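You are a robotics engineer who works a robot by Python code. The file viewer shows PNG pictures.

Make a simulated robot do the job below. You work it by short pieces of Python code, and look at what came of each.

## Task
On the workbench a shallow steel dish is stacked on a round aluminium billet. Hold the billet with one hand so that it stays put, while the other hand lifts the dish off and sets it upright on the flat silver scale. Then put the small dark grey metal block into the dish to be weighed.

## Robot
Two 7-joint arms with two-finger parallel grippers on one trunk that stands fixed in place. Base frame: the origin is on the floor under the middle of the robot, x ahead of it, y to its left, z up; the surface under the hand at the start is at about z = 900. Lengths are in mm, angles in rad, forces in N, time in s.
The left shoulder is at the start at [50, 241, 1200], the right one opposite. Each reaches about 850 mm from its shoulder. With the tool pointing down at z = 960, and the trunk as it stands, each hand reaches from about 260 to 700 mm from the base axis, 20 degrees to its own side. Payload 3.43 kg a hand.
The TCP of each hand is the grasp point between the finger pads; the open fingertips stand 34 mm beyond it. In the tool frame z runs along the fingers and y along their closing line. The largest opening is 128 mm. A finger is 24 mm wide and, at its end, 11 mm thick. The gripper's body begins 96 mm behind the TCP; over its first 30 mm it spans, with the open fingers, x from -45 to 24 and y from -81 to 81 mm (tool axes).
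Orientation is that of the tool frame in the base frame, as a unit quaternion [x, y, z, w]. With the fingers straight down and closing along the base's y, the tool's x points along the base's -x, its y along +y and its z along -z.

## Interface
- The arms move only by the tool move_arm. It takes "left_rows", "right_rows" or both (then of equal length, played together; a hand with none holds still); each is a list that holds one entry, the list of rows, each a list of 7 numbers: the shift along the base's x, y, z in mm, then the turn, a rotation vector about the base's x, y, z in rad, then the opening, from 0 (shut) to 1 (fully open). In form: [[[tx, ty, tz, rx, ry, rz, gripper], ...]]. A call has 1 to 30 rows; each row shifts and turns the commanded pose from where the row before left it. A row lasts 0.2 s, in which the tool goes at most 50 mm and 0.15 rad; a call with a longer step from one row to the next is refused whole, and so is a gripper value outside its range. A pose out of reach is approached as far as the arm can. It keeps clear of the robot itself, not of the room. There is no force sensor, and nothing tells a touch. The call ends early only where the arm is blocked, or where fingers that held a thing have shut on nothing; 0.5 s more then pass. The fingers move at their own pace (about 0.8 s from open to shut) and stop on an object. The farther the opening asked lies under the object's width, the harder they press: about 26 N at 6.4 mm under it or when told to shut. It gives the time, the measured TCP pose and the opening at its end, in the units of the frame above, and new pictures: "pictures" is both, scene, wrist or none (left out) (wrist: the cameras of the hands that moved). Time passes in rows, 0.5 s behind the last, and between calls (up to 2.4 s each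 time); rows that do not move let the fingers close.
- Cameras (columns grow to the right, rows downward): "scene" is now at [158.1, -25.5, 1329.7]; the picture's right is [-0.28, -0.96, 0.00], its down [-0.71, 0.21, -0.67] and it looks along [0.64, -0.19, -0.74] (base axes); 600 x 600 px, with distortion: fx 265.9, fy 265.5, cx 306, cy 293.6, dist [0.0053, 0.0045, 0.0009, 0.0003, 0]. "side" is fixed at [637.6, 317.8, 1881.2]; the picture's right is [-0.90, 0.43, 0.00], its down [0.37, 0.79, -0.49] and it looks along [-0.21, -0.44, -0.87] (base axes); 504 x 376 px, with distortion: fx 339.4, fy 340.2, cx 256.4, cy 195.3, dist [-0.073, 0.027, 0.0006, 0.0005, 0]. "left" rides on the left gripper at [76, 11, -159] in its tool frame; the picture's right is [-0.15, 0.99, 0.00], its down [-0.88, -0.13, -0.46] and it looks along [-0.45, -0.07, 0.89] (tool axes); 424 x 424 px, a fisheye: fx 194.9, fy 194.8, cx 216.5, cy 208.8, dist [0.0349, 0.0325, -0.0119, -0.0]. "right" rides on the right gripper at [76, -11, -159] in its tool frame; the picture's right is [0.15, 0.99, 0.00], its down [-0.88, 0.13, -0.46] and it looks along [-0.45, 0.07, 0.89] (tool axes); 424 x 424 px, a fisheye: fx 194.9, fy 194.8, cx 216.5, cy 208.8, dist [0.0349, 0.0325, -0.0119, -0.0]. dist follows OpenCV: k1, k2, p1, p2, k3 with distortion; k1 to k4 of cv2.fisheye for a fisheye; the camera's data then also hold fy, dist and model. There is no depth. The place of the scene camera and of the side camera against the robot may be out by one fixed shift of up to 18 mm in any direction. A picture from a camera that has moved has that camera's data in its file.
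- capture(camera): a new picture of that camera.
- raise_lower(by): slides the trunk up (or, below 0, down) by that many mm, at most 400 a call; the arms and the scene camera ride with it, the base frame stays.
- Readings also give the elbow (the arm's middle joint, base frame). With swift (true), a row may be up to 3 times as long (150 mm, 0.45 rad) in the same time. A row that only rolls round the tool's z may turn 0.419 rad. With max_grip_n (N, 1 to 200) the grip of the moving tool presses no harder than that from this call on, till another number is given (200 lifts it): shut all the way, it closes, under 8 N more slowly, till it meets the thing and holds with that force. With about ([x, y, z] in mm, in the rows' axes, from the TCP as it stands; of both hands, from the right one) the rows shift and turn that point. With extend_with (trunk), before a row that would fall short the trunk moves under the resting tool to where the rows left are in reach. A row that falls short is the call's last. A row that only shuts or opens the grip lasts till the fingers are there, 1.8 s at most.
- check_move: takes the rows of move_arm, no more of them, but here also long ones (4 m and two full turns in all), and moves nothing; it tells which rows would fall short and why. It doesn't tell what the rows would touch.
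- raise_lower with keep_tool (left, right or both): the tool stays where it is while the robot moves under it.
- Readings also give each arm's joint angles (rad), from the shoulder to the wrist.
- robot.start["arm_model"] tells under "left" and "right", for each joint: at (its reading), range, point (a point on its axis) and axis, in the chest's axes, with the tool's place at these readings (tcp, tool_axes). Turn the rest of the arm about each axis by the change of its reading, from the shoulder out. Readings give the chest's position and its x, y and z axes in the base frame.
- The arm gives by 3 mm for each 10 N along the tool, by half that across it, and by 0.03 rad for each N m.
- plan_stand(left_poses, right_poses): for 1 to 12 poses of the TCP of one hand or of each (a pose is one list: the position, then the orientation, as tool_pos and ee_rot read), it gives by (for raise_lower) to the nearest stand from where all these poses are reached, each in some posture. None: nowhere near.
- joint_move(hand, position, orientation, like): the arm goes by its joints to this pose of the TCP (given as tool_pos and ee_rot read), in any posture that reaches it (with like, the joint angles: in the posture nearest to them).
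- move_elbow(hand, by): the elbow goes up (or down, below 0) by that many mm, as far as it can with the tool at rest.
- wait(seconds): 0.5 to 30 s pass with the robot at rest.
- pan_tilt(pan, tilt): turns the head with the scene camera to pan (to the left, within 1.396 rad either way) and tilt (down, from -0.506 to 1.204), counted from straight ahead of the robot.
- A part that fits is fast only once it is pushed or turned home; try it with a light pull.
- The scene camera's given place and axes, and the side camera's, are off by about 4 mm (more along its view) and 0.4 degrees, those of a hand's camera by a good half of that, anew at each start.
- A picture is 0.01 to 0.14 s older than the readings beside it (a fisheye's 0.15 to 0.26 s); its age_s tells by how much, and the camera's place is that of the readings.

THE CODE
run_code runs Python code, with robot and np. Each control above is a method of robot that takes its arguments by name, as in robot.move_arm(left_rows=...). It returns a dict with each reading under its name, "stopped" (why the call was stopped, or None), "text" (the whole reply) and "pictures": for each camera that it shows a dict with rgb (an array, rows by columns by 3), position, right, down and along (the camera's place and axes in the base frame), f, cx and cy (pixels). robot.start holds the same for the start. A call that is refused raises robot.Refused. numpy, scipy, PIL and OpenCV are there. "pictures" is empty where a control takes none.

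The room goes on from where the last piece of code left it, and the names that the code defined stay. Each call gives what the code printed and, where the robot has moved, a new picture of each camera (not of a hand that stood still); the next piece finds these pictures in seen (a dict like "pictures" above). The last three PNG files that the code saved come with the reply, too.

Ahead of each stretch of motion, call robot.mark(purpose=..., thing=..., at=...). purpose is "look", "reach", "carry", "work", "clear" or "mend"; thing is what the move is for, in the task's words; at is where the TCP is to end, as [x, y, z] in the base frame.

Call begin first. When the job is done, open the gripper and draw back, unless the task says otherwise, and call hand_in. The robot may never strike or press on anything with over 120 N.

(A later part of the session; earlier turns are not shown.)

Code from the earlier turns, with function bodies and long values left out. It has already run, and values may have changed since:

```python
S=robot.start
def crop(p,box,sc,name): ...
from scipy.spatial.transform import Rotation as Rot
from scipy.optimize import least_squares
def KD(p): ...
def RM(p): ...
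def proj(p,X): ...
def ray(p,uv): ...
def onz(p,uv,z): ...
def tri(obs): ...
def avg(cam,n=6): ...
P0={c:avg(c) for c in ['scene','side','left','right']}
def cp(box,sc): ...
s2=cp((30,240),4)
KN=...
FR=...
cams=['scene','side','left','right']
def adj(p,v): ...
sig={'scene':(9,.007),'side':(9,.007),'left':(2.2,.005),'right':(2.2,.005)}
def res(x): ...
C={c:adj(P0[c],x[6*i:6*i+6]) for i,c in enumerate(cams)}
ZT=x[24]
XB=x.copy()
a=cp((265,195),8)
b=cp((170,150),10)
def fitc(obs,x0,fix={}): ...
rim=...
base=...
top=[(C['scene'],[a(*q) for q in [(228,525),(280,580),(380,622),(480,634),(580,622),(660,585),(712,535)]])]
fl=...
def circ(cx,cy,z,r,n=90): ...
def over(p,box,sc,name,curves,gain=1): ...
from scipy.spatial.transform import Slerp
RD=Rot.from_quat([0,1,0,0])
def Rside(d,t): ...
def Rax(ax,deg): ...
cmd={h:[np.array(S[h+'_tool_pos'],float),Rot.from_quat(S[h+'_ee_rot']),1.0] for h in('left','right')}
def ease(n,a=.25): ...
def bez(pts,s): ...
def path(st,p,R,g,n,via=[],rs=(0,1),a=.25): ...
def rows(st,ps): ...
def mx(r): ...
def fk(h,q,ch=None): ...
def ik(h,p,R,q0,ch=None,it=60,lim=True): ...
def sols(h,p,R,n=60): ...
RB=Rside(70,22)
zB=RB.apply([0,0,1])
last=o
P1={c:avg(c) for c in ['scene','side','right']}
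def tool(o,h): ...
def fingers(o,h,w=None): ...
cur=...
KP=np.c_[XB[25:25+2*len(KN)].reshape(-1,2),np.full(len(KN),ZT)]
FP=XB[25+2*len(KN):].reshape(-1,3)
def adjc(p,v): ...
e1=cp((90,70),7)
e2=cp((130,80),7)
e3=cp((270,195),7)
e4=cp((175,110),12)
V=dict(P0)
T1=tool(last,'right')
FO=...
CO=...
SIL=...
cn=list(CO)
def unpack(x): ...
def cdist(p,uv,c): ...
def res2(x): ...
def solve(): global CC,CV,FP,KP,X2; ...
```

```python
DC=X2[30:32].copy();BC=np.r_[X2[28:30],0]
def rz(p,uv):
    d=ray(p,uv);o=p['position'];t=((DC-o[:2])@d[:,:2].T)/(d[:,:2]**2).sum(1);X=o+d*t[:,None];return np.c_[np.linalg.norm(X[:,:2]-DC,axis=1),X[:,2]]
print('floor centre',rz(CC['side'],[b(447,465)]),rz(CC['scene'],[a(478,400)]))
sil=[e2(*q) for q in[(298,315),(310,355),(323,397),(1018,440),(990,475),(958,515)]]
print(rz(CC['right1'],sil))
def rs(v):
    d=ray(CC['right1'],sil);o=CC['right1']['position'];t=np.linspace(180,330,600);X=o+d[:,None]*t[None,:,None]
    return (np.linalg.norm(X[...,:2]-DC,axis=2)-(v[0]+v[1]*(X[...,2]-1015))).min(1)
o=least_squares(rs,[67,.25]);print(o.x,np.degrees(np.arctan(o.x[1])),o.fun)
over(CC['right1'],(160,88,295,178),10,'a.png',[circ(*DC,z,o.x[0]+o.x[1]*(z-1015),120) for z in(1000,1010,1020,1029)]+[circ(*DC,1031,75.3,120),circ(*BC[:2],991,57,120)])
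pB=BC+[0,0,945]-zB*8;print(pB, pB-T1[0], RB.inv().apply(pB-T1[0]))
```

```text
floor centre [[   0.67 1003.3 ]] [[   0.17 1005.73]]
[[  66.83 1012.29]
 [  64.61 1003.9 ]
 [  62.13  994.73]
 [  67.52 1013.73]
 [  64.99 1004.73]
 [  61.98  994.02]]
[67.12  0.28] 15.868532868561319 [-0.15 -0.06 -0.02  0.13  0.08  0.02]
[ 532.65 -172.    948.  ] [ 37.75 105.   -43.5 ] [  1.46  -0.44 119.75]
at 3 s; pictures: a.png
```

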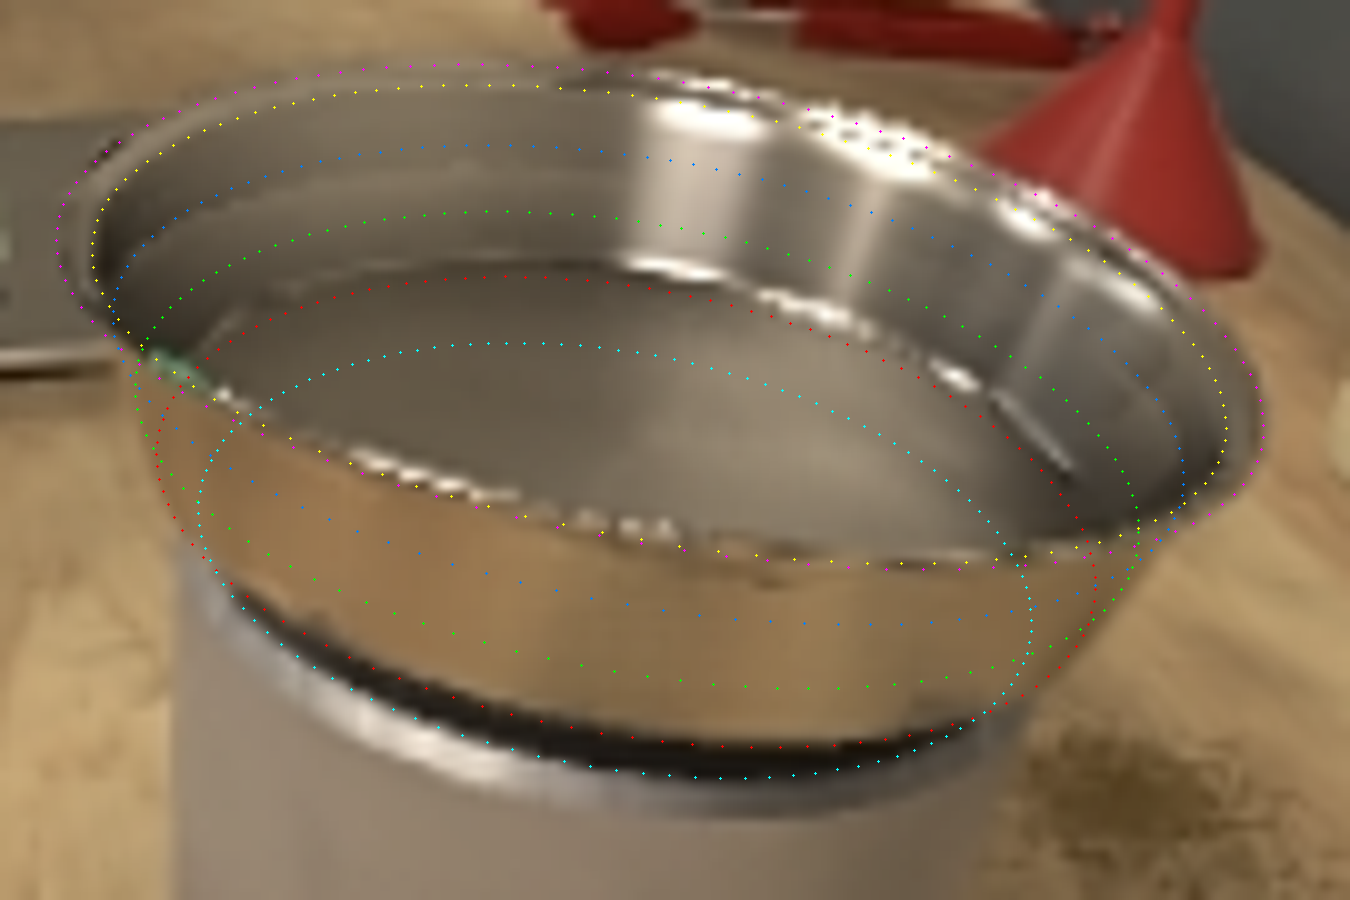

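```python
def go(L=None,R=None,**kw):
    global last
    a={}
    if L:a['left_rows']=[rows(cmd['left'],L)]
    if R:a['right_rows']=[rows(cmd['right'],R)]
    for k in a:
        m=mx(a[k][0]);assert m[0]<=50 and m[1]<=.15,(k,m)
    t=robot.check_move(**a)['text'];assert 'every row is in reach' in t,t
    o=robot.move_arm(**a,**kw);last=o
    if L:cmd['left']=L[-1]
    if R:cmd['right']=R[-1]
    print('t',o['t'],'stopped',o['stopped'],'chest',o['chest position'])
    for h in('left','right'):
        p,Rr=tool(o,h);print(h,p,'err',p-cmd[h][0],np.degrees((Rr*cmd[h][1].inv()).as_rotvec()),'w',o[h+'_gripper_width'],o[h+'_joint angles'])
    return o
RL=Rax('x',-17)*RD;zL=RL.apply([0,0,1]);pL=np.array([DC[0],DC[1]+65,1007.5])-zL*33.5;print(pL)
cmd['right'][0]=(cmd['right'][0]+T1[0])/2
robot.mark(purpose='reach',thing='round aluminium billet',at=pB.tolist())
o=go(L=path(cmd['left'],pL-zL*55,RL,.3,11,via=[pL-zL*150]),R=path(cmd['right'],pB,RB,1,11))
err=RB.inv().apply(tool(o,'right')[0]-pB);print(err)
if o['stopped'] is None and np.abs(err).max()<3:
    o=go(R=[[pB,RB,0.]])
```

```text
[ 535.46  -90.52 1039.54]
t 5.7 stopped None chest [0.0, 0.1, 1200.8]
left [ 535.   -74.3 1094.3] err [-0.46  0.14  2.17] [0.2  0.02 0.11] w 40.0 [1.829, 0.021, -1.609, 0.981, -1.171, 1.445, -2.175]
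right [ 532.  -172.3  948.8] err [-0.65 -0.3   0.8 ] [ 0.06  0.12 -0.15] w 127.9 [0.735, 0.993, -0.927, 1.569, 2.276, -0.798, 1.826]
[ 0.55 -0.5  -0.77]
t 6.8 stopped None chest [0.3, 0.2, 1200.8]
left [ 535.4  -74.4 1094.1] err [-0.06  0.04  1.97] [0.2  0.02 0.11] w 40.0 [1.829, 0.021, -1.609, 0.979, -1.171, 1.445, -2.176]
right [ 533.1 -173.5  949.3] err [ 0.45 -1.5   1.3 ] [ 0.15 -0.01 -0.13] w 118.4 [0.735, 0.993, -0.927, 1.569, 2.276, -0.794, 1.826]
at 7 s; pictures: scene, right, left, side
```

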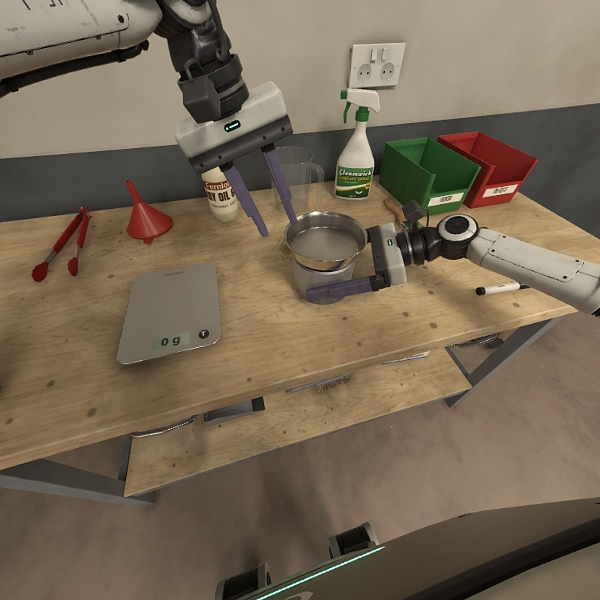

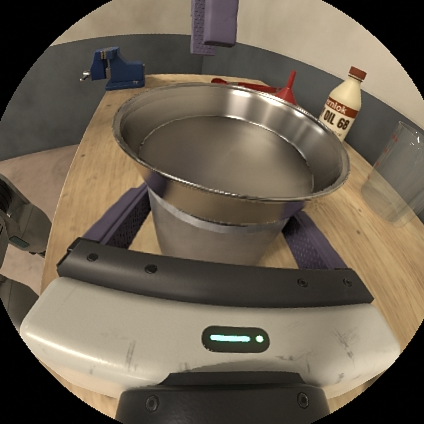

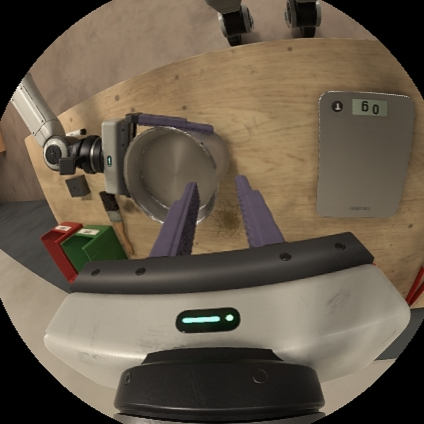

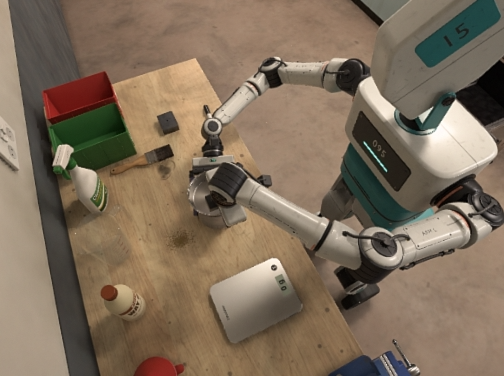

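```python
P2={c:avg(c,4) for c in cams};C2={c:adjc(P2[c],CV[c]) for c in cams};O2=last
def fing(p,R,w): return fingers({'h_tool_pos':p,'h_ee_rot':R.as_quat(),'h_gripper_width':w},'h')
cur=[circ(*DC,1031.3,75.3),circ(*DC,1003.7,62.8),fingers(last,'left'),KP,FP,circ(*BC[:2],987.3,60.3)]
over(C2['left'],(110,100,280,240),7,'a.png',cur);over(C2['right'],(100,0,360,250),5,'b.png',cur);over(C2['left'],(270,30,424,230),6,'c.png',[KP,FP])
```

```text
at 7 s; pictures: a.png, b.png, c.png
```

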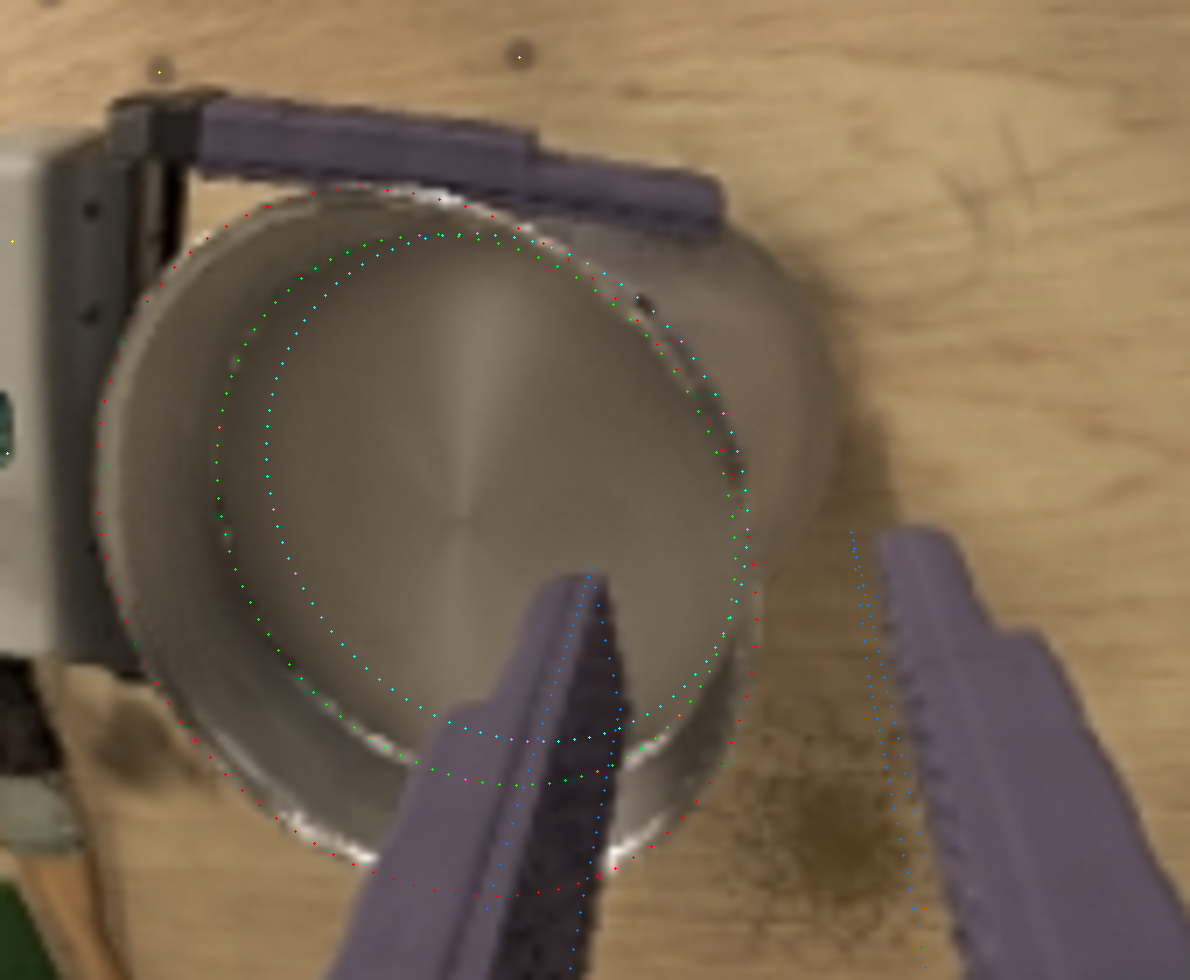

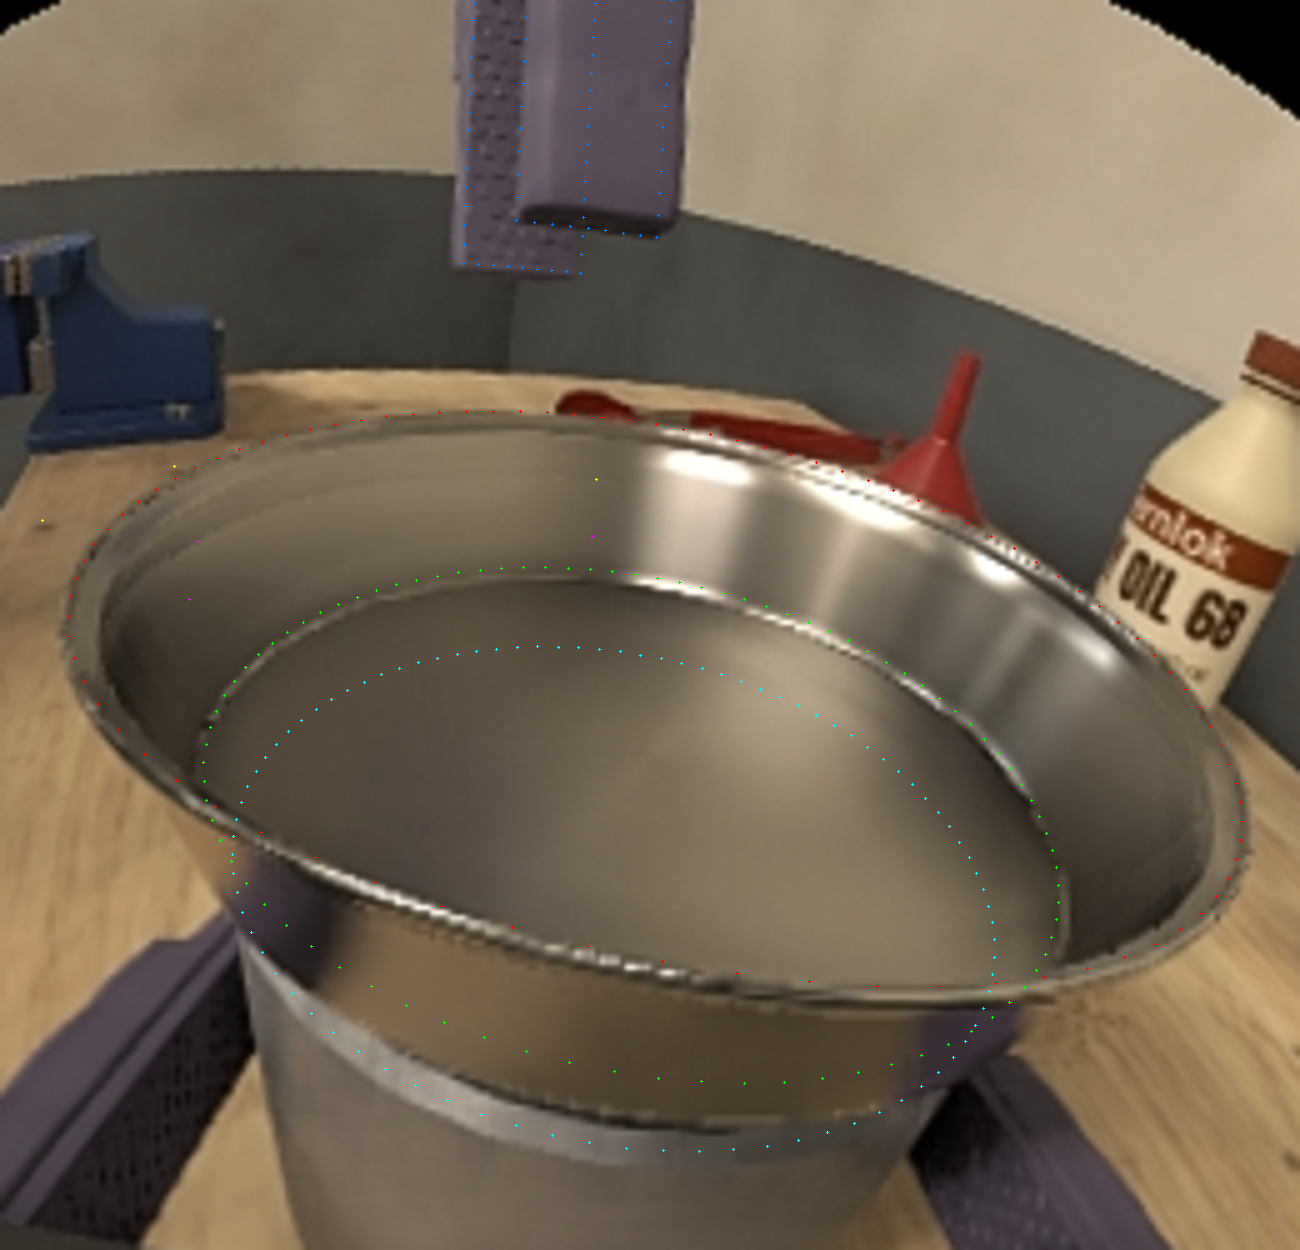

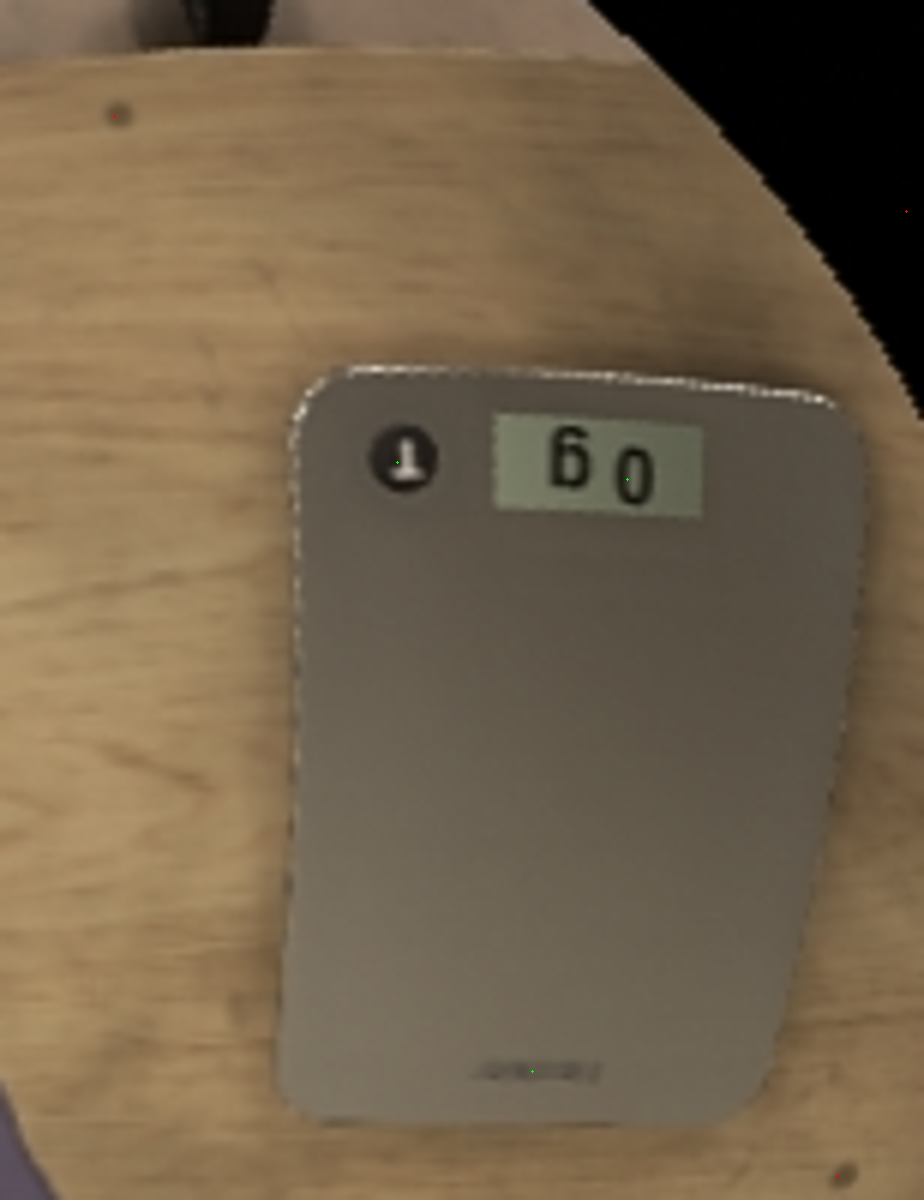

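```python
pL=pL+[0,-1,-1.5]
robot.mark(purpose='reach',thing='shallow steel dish',at=pL.tolist())
o=go(L=path(cmd['left'],pL,RL,.2,5))
if o['stopped'] is None and np.abs(tool(o,'left')[0]-pL).max()<4:
    o=go(L=[[pL,RL,0.]])
P3={c:avg(c,3) for c in cams};C3={c:adjc(P3[c],CV[c]) for c in cams};O3=last
cur=[circ(*DC,1031.3,75.3),circ(*DC,1003.7,62.8),fingers(last,'left'),KP,FP,circ(*BC[:2],987.3,60.3)]
over(C3['left'],(90,110,290,280),6,'a.png',cur);over(C3['right'],(100,0,360,250),5,'b.png',cur);over(C3['scene'],(255,185,395,315),8,'c.png',cur)
```

```text
t 8.1 stopped None chest [0.3, 0.1, 1200.8]
left [ 539.   -91.5 1037.8] err [ 3.54  0.02 -0.24] [ 0.45  0.11 -0.02] w 27.0 [1.738, -0.021, -1.648, 0.969, -1.222, 1.361, -2.173]
right [ 533.1 -173.5  949.3] err [ 0.45 -1.5   1.3 ] [ 0.23  0.05 -0.08] w 118.4 [0.733, 0.993, -0.927, 1.569, 2.276, -0.794, 1.826]
t 9.1 stopped None chest [-0.1, 0.2, 1200.8]
left [ 536.2  -93.6 1040.4] err [ 0.74 -2.08  2.36] [-0.83 -0.18 -0.44] w 4.4 [1.737, -0.003, -1.639, 0.995, -1.222, 1.342, -2.171]
right [ 533.1 -173.5  949.3] err [ 0.45 -1.5   1.3 ] [ 0.23  0.05 -0.08] w 118.4 [0.733, 0.991, -0.927, 1.567, 2.276, -0.796, 1.826]
at 9 s; pictures: scene, left, side, a.png, b.png, c.png
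```

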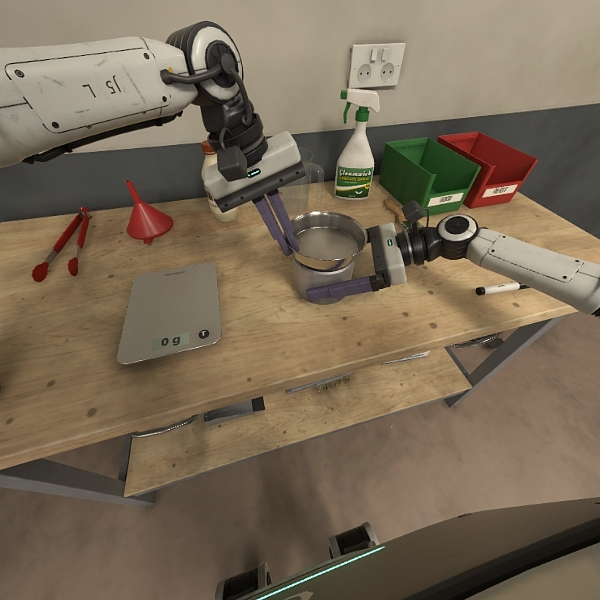

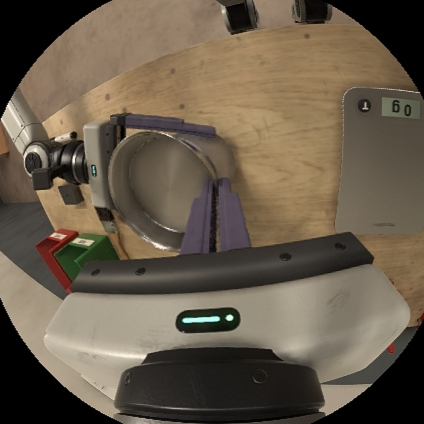

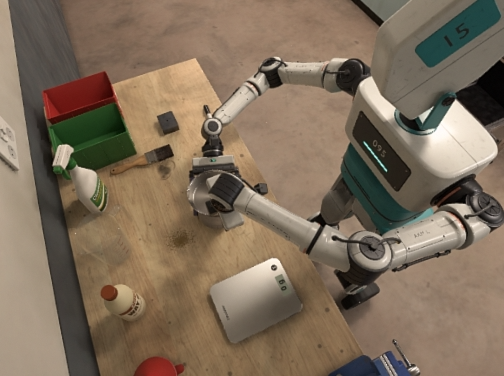

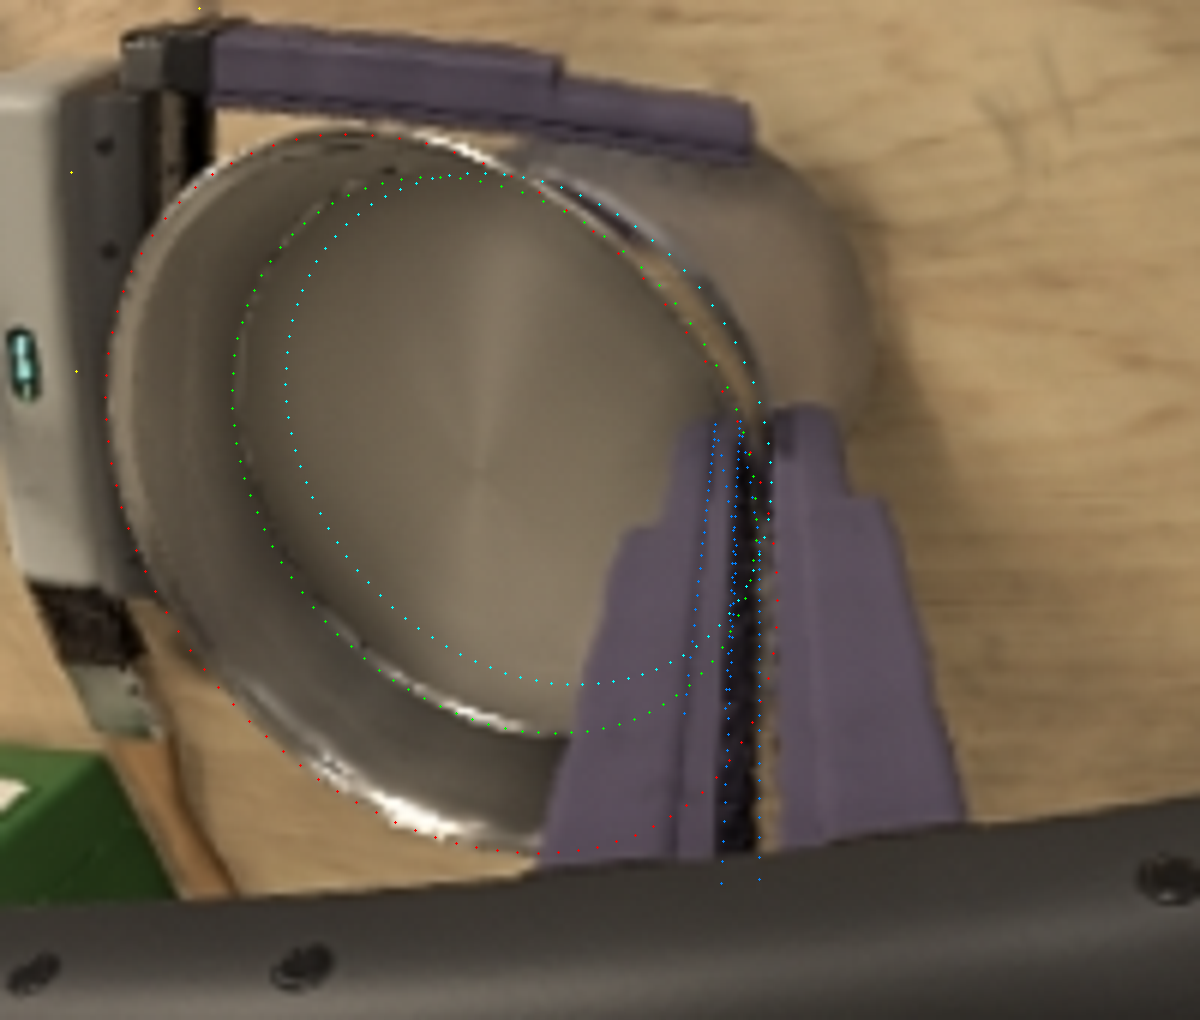

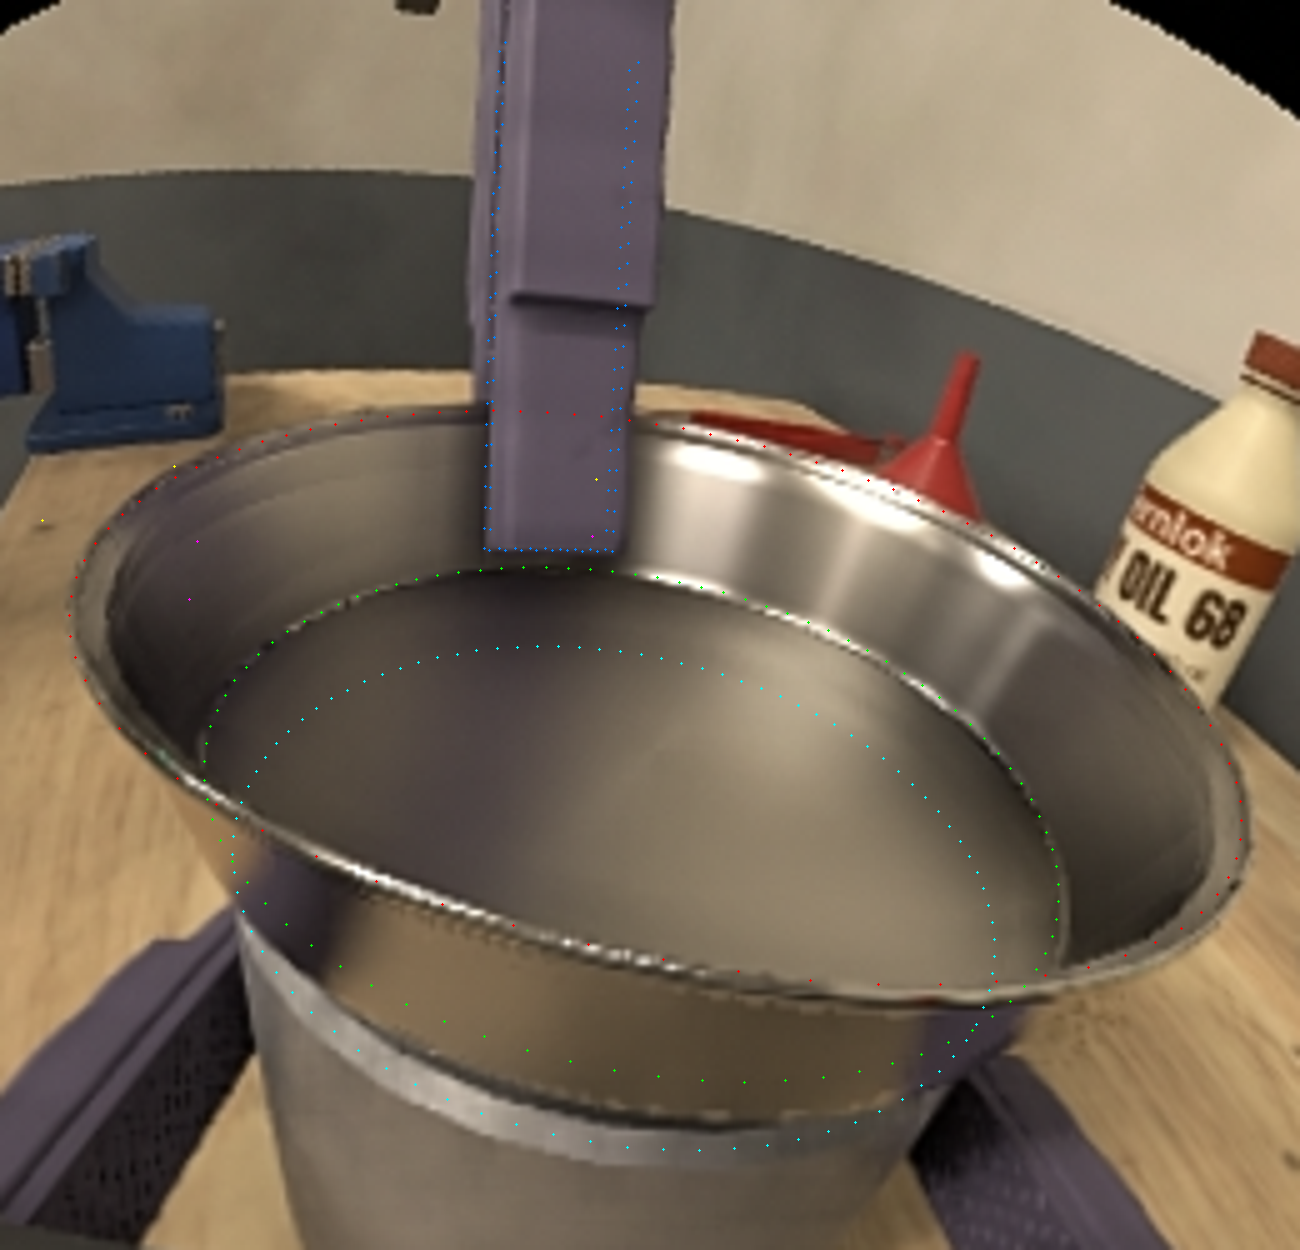

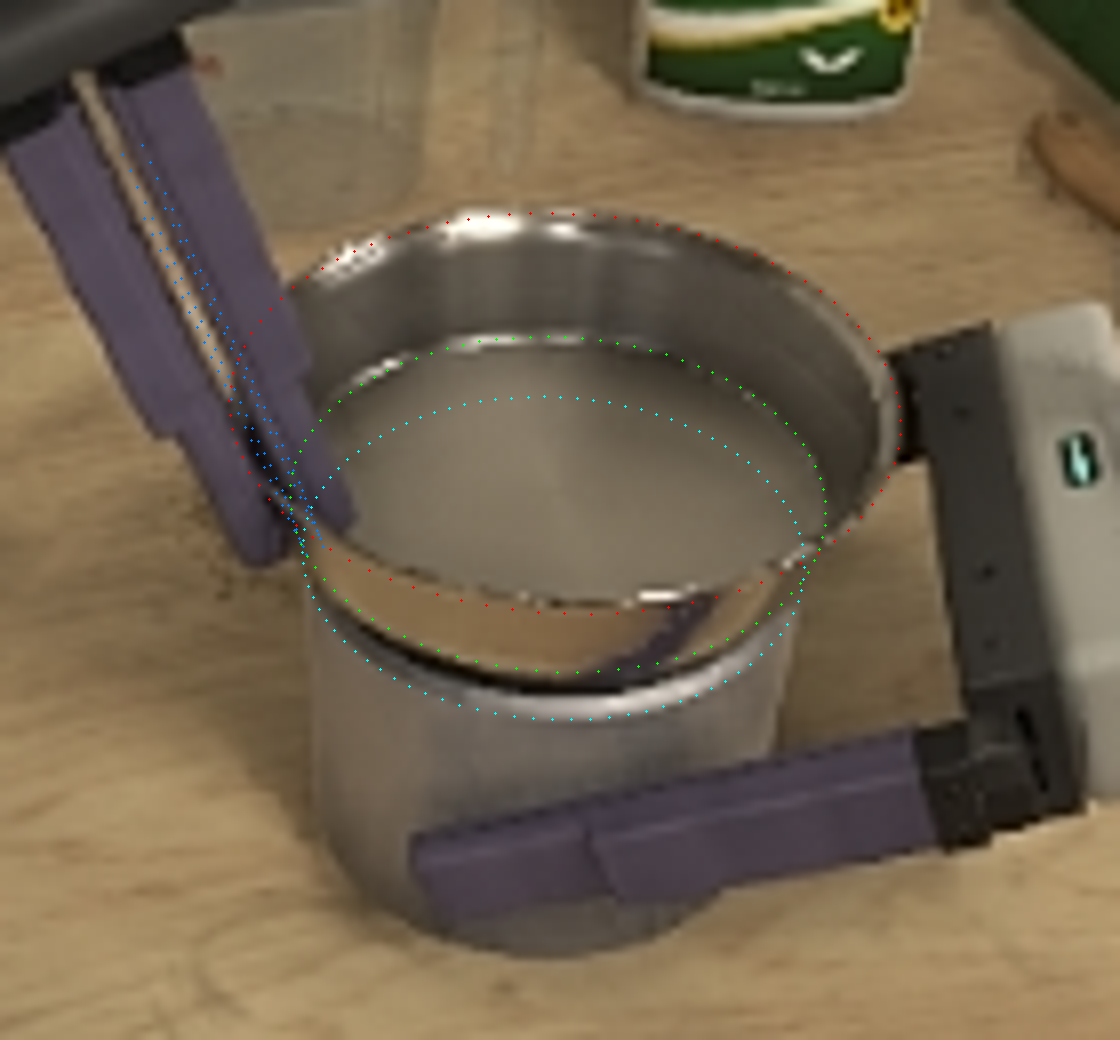

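```python
TS=np.array([553.,136.])
robot.mark(purpose='carry',thing='shallow steel dish',at=[553.,210.,968.])
o=go(L=path(cmd['left'],pL+[0,5,50],RL,0,6,via=[pL+[0,0,35]]))
P4={c:avg(c,3) for c in cams};C4={c:adjc(P4[c],CV[c]) for c in cams};O4=last
def moved(X,oa,ob,h='left'):
    pa,Ra=tool(oa,h);pb,Rb=tool(ob,h);return pb+(Rb*Ra.inv()).apply(X-pa)
cur=[moved(circ(*DC,1031.3,75.3),O3,O4),moved(circ(*DC,1003.7,62.8),O3,O4),circ(*BC[:2],987.3,60.3)]
over(C4['left'],(90,110,290,280),6,'a.png',cur);over(C4['right'],(100,0,360,250),5,'b.png',cur);over(C4['scene'],(255,165,395,315),8,'c.png',cur)
```

```text
t 10.8 stopped None chest [0.4, 0.1, 1200.8]
left [ 536.9  -87.7 1087.2] err [ 1.44 -1.18 -0.84] [ 0.45 -0.11  0.02] w 4.3 [1.815, -0.024, -1.602, 0.93, -1.19, 1.449, -2.178]
right [ 533.  -173.5  949.3] err [ 0.35 -1.5   1.3 ] [ 0.17  0.08 -0.27] w 118.4 [0.733, 0.995, -0.927, 1.573, 2.274, -0.792, 1.827]
at 11 s; pictures: scene, left, side, a.png, b.png, c.png
```

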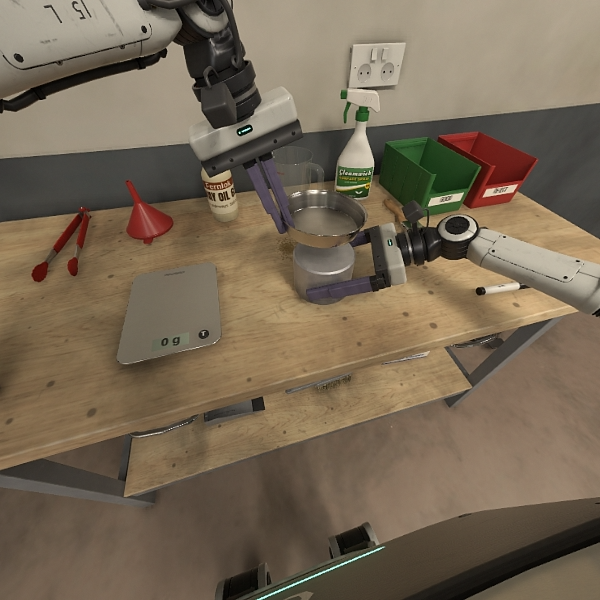

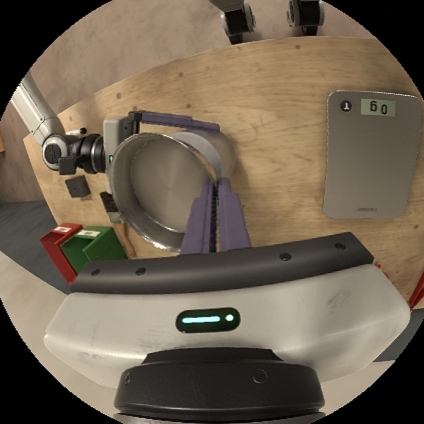

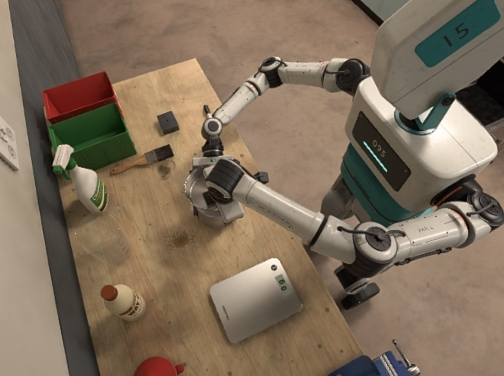

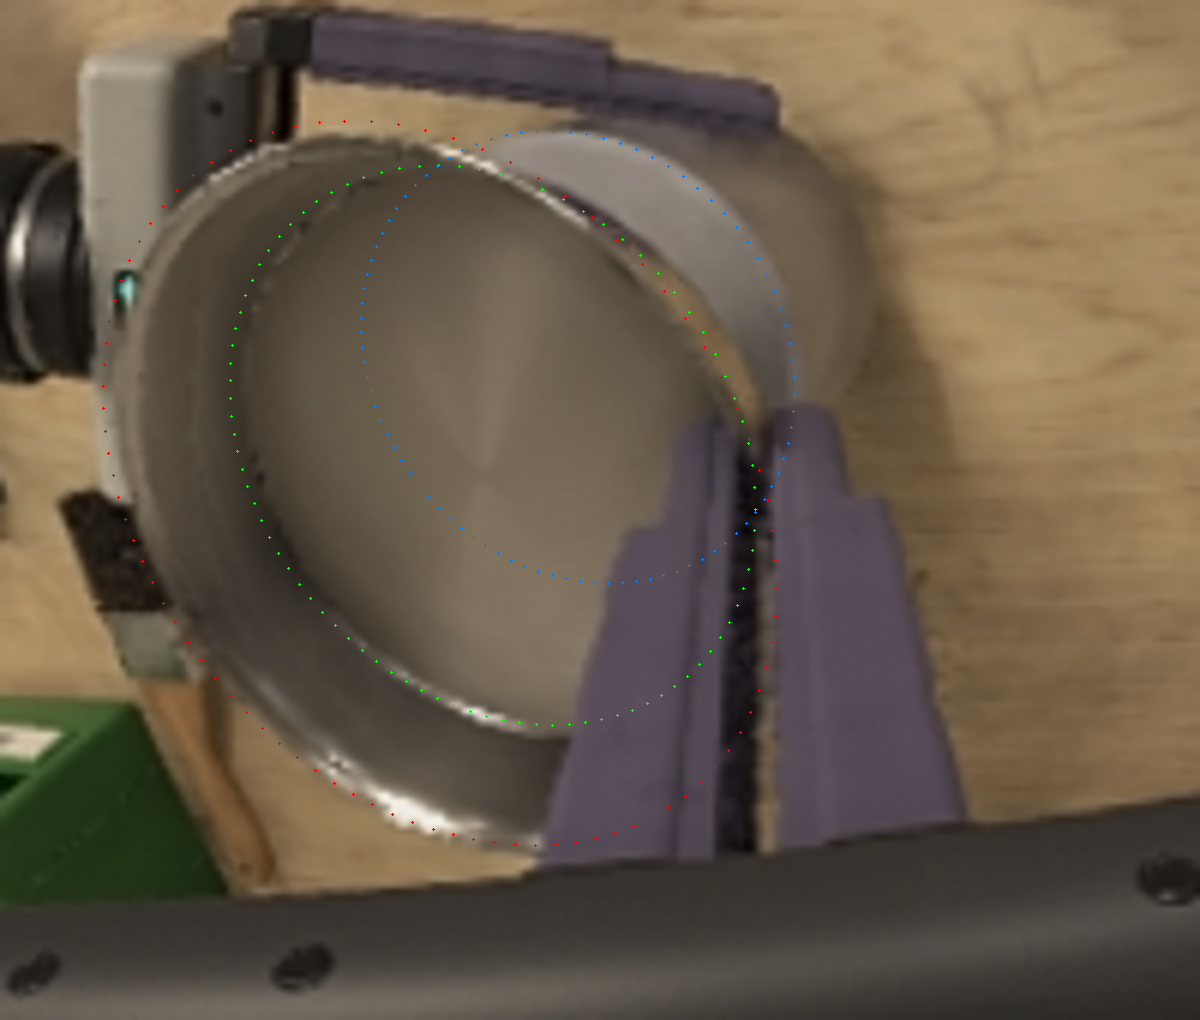

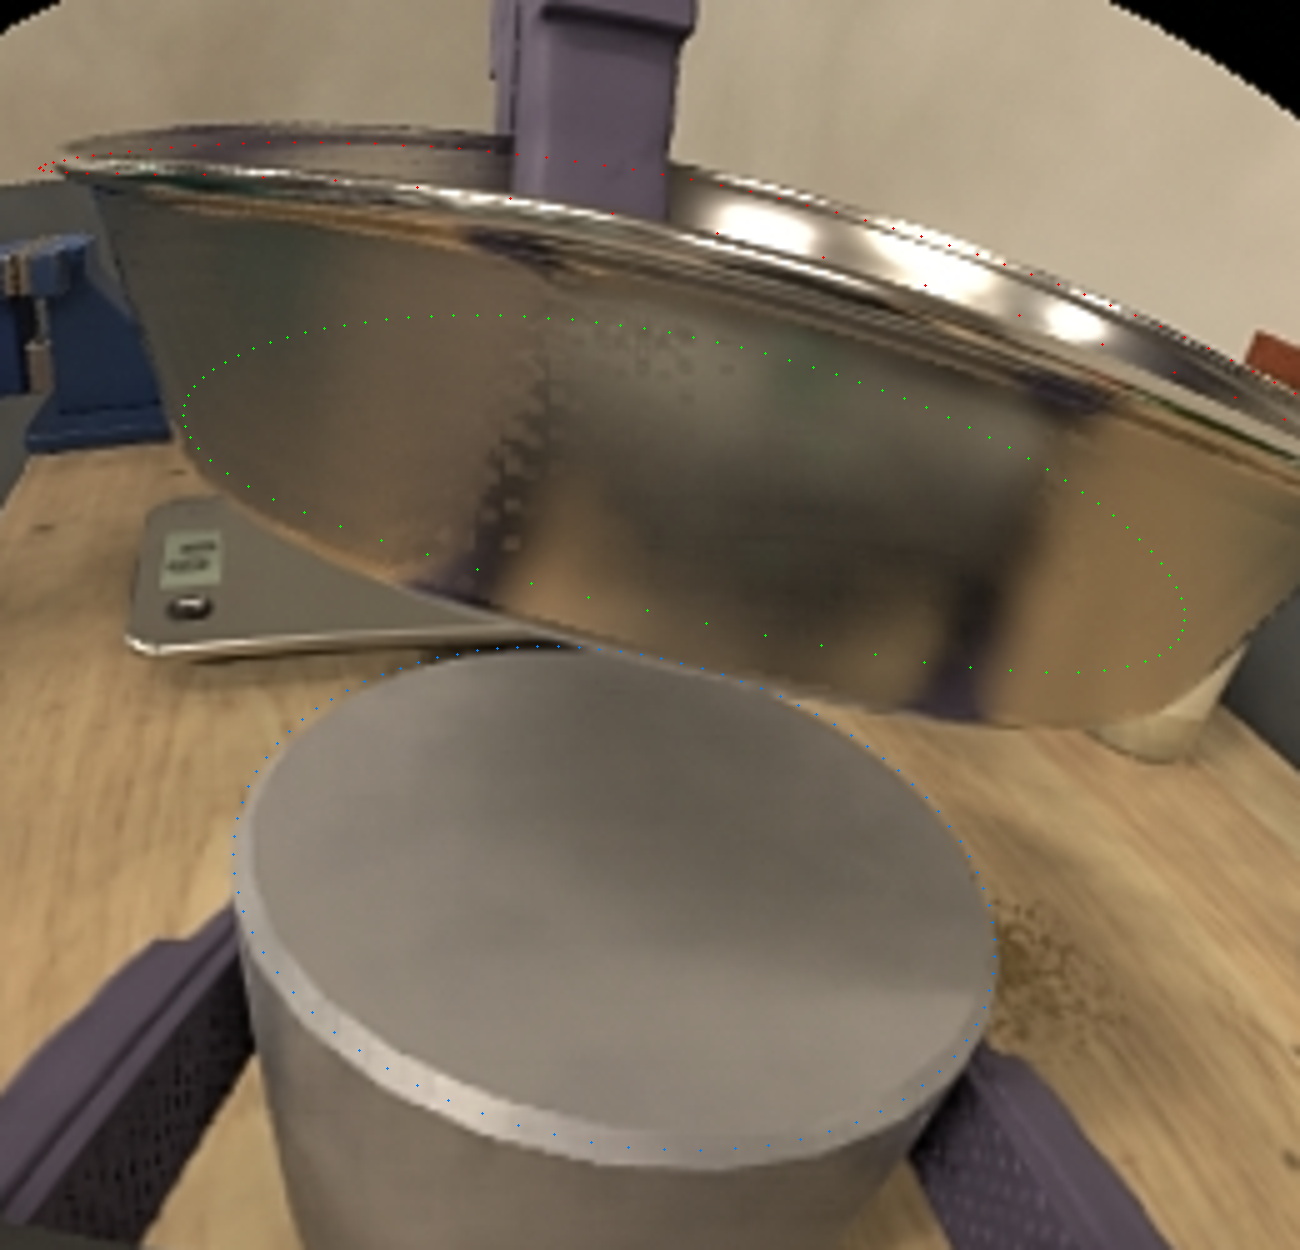

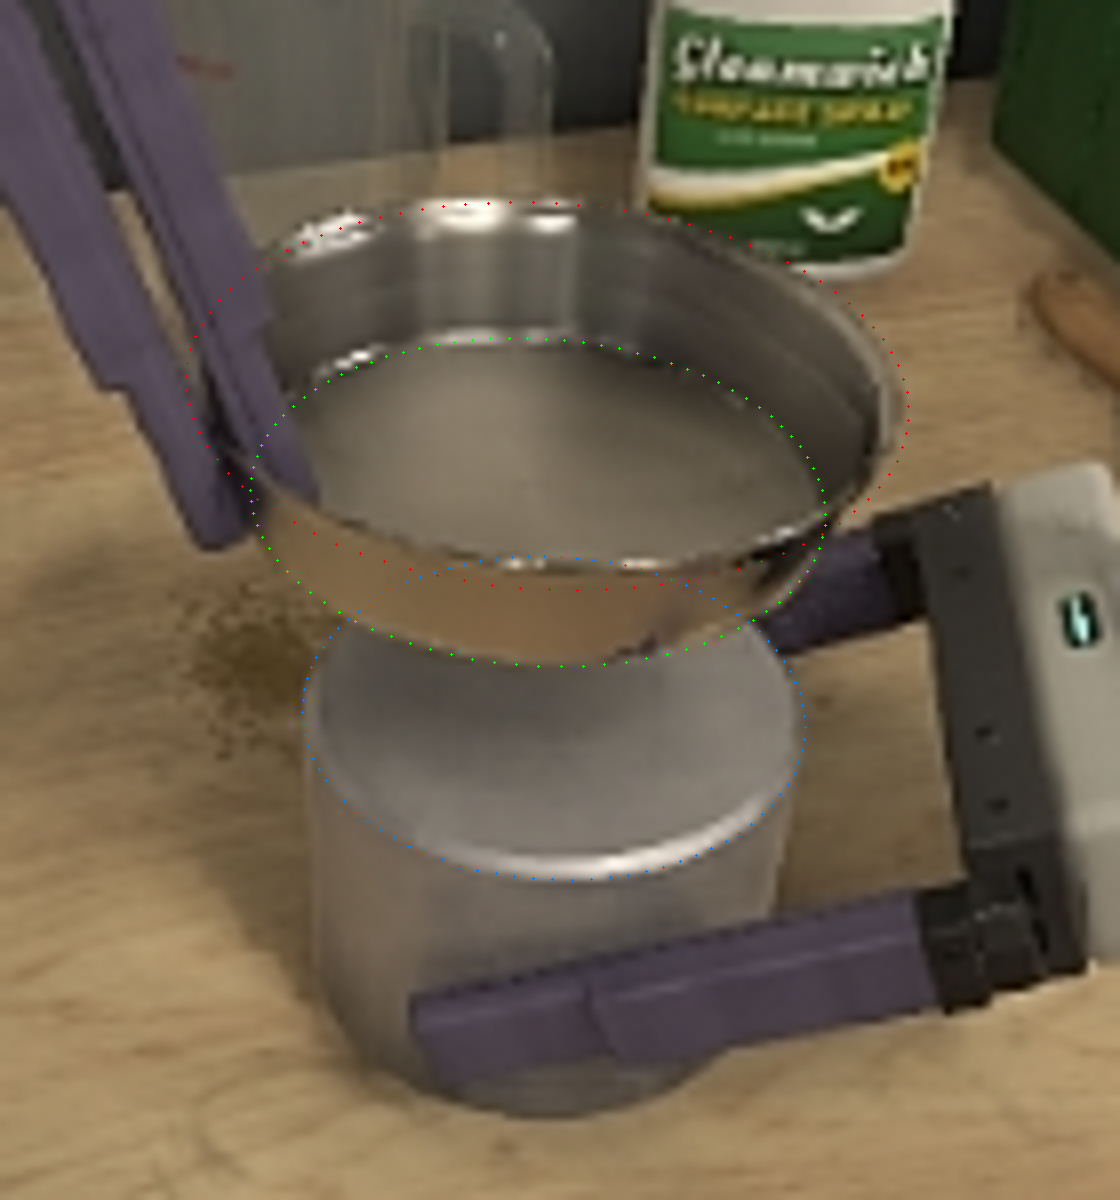

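```python
f1=cp((90,110),6);f2=cp((100,0),5);f3=cp((255,165),8)
def pcirc(v,dz,r,n=241): return np.array(v[:3])+Rot.from_rotvec([v[3],v[4],0]).apply(circ(0,0,dz,r,n))
def cd(p,uv,X):
    Q=proj(p,X);uv=np.array(uv);i=np.linalg.norm(uv[:,None]-Q[None,:-1],axis=2).argmin(1);t=Q[i+1]-Q[(i-1)%240];t/=np.linalg.norm(t,axis=1)[:,None];d=uv-Q[i];return d[:,0]*t[:,1]-d[:,1]*t[:,0]
ob=[(C4['left'],0,75.3,[f1(*q) for q in[(115,400),(135,280),(200,185),(300,140),(400,137),(480,157),(570,205),(130,530),(190,655),(310,775),(420,830),(520,848)]]),
(C4['scene'],0,75.3,[f3(*q) for q in[(290,245),(400,208),(520,198),(650,217),(780,275),(870,350),(897,420),(860,495),(750,555),(630,571),(500,565),(380,537),(280,493)]]),
(C4['right'],0,75.3,[f2(*q) for q in[(250,124),(400,125),(720,170),(900,222),(1100,298),(400,188),(600,222),(800,272),(1000,335),(1200,420)]]),
(C4['right'],-31,63,[f2(*q) for q in[(220,490),(330,560),(500,615),(700,675),(900,715),(1050,728),(1180,692)]]),
(C4['left'],-27.6,62.8,[f1(*q) for q in[(255,290),(300,225),(245,420),(300,580),(400,678),(500,722)]])]
o=least_squares(lambda v:np.concatenate([cd(p,uv,pcirc(v,dz,r)) for p,dz,r,uv in ob]),[538,-158,1078,.04,0],loss='soft_l1',x_scale=[1,1,1,.01,.01]);v4=o.x
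print(v4[:3],np.degrees(v4[3:]),o.fun.std())
g1=cp((270,30),6)
print('T',tri([(C4['right'],f2(190,606)),(C2['left'],g1(404,458)),(CC['scene'],FR[0]['scene'])]))
for n,(u1,u2,u3) in dict(a=((161,588),(494,413),(637,413)),b=((219,586),(494,508),(636,366)),c=((222,531),(702,517),(489,396)),d=((167,533),(702,427),(486,444))).items():
    print(n,tri([(C4['right'],f2(*u1)),(C2['left'],g1(*u2)),(CC['scene'],s2(*u3))]))
print(onz(C2['left'],[g1(293,600),g1(280,1000),g1(858,600),g1(790,1000),g1(520,1124),g1(520,369)],919))
```

```text
[ 538.83 -160.54 1076.89] [2.93 0.91] 1.058248989116801
T (array([457.94,  80.68, 917.79]), [array([-0.2, -0.5]), array([-0.8,  0.8]), array([-0.4,  0.7])])
a (array([445.62, 105.94, 915.72]), [array([-0.2, -0.6]), array([-1. ,  0.8]), array([-0.6,  0.8])])
b (array([469.99, 106.24, 915.02]), [array([ 0.5, -1. ]), array([-1. ,  0.5]), array([-0.2,  1.3])])
c (array([470.23, 167.31, 916.01]), [array([-0. , -0.9]), array([-1.2,  1.1]), array([-0.4,  1.4])])
d (array([445.76, 165.9 , 917.11]), [array([-0. , -0.7]), array([-1. ,  0.8]), array([-0.5,  1. ])])
[[494.14  51.16 919.  ]
 [610.65  52.   919.  ]
 [486.54 221.17 919.  ]
 [607.69 222.87 919.  ]
 [652.49 136.29 919.  ]
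 [432.79 113.92 919.  ]]
at 11 s; pictures: none, as the robot has not moved
```

```python
corr=Rot.from_rotvec([v4[3],v4[4],0]).inv();RL2=corr*RL
pS=np.array([553,136.5,958.3])+corr.apply(cmd['left'][0]-v4[:3]);print(pS)
st=cmd['left']
def path2(st,p,R,g,steps,via=[],rs=(0,1),gs=(0,1)):
    s=np.r_[0,np.cumsum(steps)]/np.sum(steps);Q=bez([st[0]]+list(via)+[p],s);Rs=Slerp([0,1],Rot.concatenate([st[1],R]))(np.clip((s-rs[0])/(rs[1]-rs[0]),0,1))
    G=st[2]+(g-st[2])*np.clip((s-gs[0])/(gs[1]-gs[0]),0,1)
    return [[Q[i],Rs[i],float(G[i])] for i in range(1,len(s))]
ps=path2(st,pS,RL2,0,[8,18,28,35,38,38,38,36,33,28,23,18,13,9,6,4,2.5,1.5],via=[st[0]+[5,150,10],pS+[0,0,115],pS+[0,0,50]],rs=(0,.75))
print(np.array([p[0] for p in ps]))
robot.mark(purpose='carry',thing='shallow steel dish',at=pS.tolist())
o=go(L=ps)
P5={c:avg(c,3) for c in cams};C5={c:adjc(P5[c],CV[c]) for c in cams};O5=last
cur=[circ(553,136.5,958.3,75.3),circ(553,136.5,958.3-27.6,62.8)]
over(C5['left'],(70,70,290,280),5,'a.png',cur);over(C5['right'],(115,60,255,150),9,'b.png',cur);over(C5['scene'],(100,235,240,375),8,'c.png',cur)
```

```text
[549.48 211.   965.59]
[[ 535.72  -78.78 1088.52]
 [ 536.34  -61.37 1089.42]
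 [ 537.37  -34.27 1090.23]
 [ 538.76   -0.37 1090.14]
 [ 540.39   36.38 1088.42]
 [ 542.11   72.96 1084.58]
 [ 543.91  109.12 1077.87]
 [ 545.65  142.41 1067.68]
 [ 547.19  170.89 1053.33]
 [ 548.34  191.36 1035.68]
 [ 549.02  203.24 1016.93]
 [ 549.33  208.49 1000.33]
 [ 549.44  210.3   987.87]
 [ 549.47  210.83  979.16]
 [ 549.48  210.97  973.35]
 [ 549.48  210.99  969.47]
 [ 549.48  211.    967.05]
 [ 549.48  211.    965.59]]
t 14.5 stopped None chest [-0.9, -0.4, 1201.2]
left [550.  213.1 965.8] err [0.52 2.1  0.21] [ 0.12 -0.01  0.02] w 4.3 [1.618, 0.77, -1.684, 1.363, -1.234, 1.299, -2.604]
right [ 532.9 -173.5  949.3] err [ 0.25 -1.5   1.3 ] [ 0.17  0.08 -0.27] w 118.3 [0.733, 0.995, -0.925, 1.574, 2.276, -0.792, 1.829]
at 14 s; pictures: scene, left, side, a.png, b.png, c.png
```

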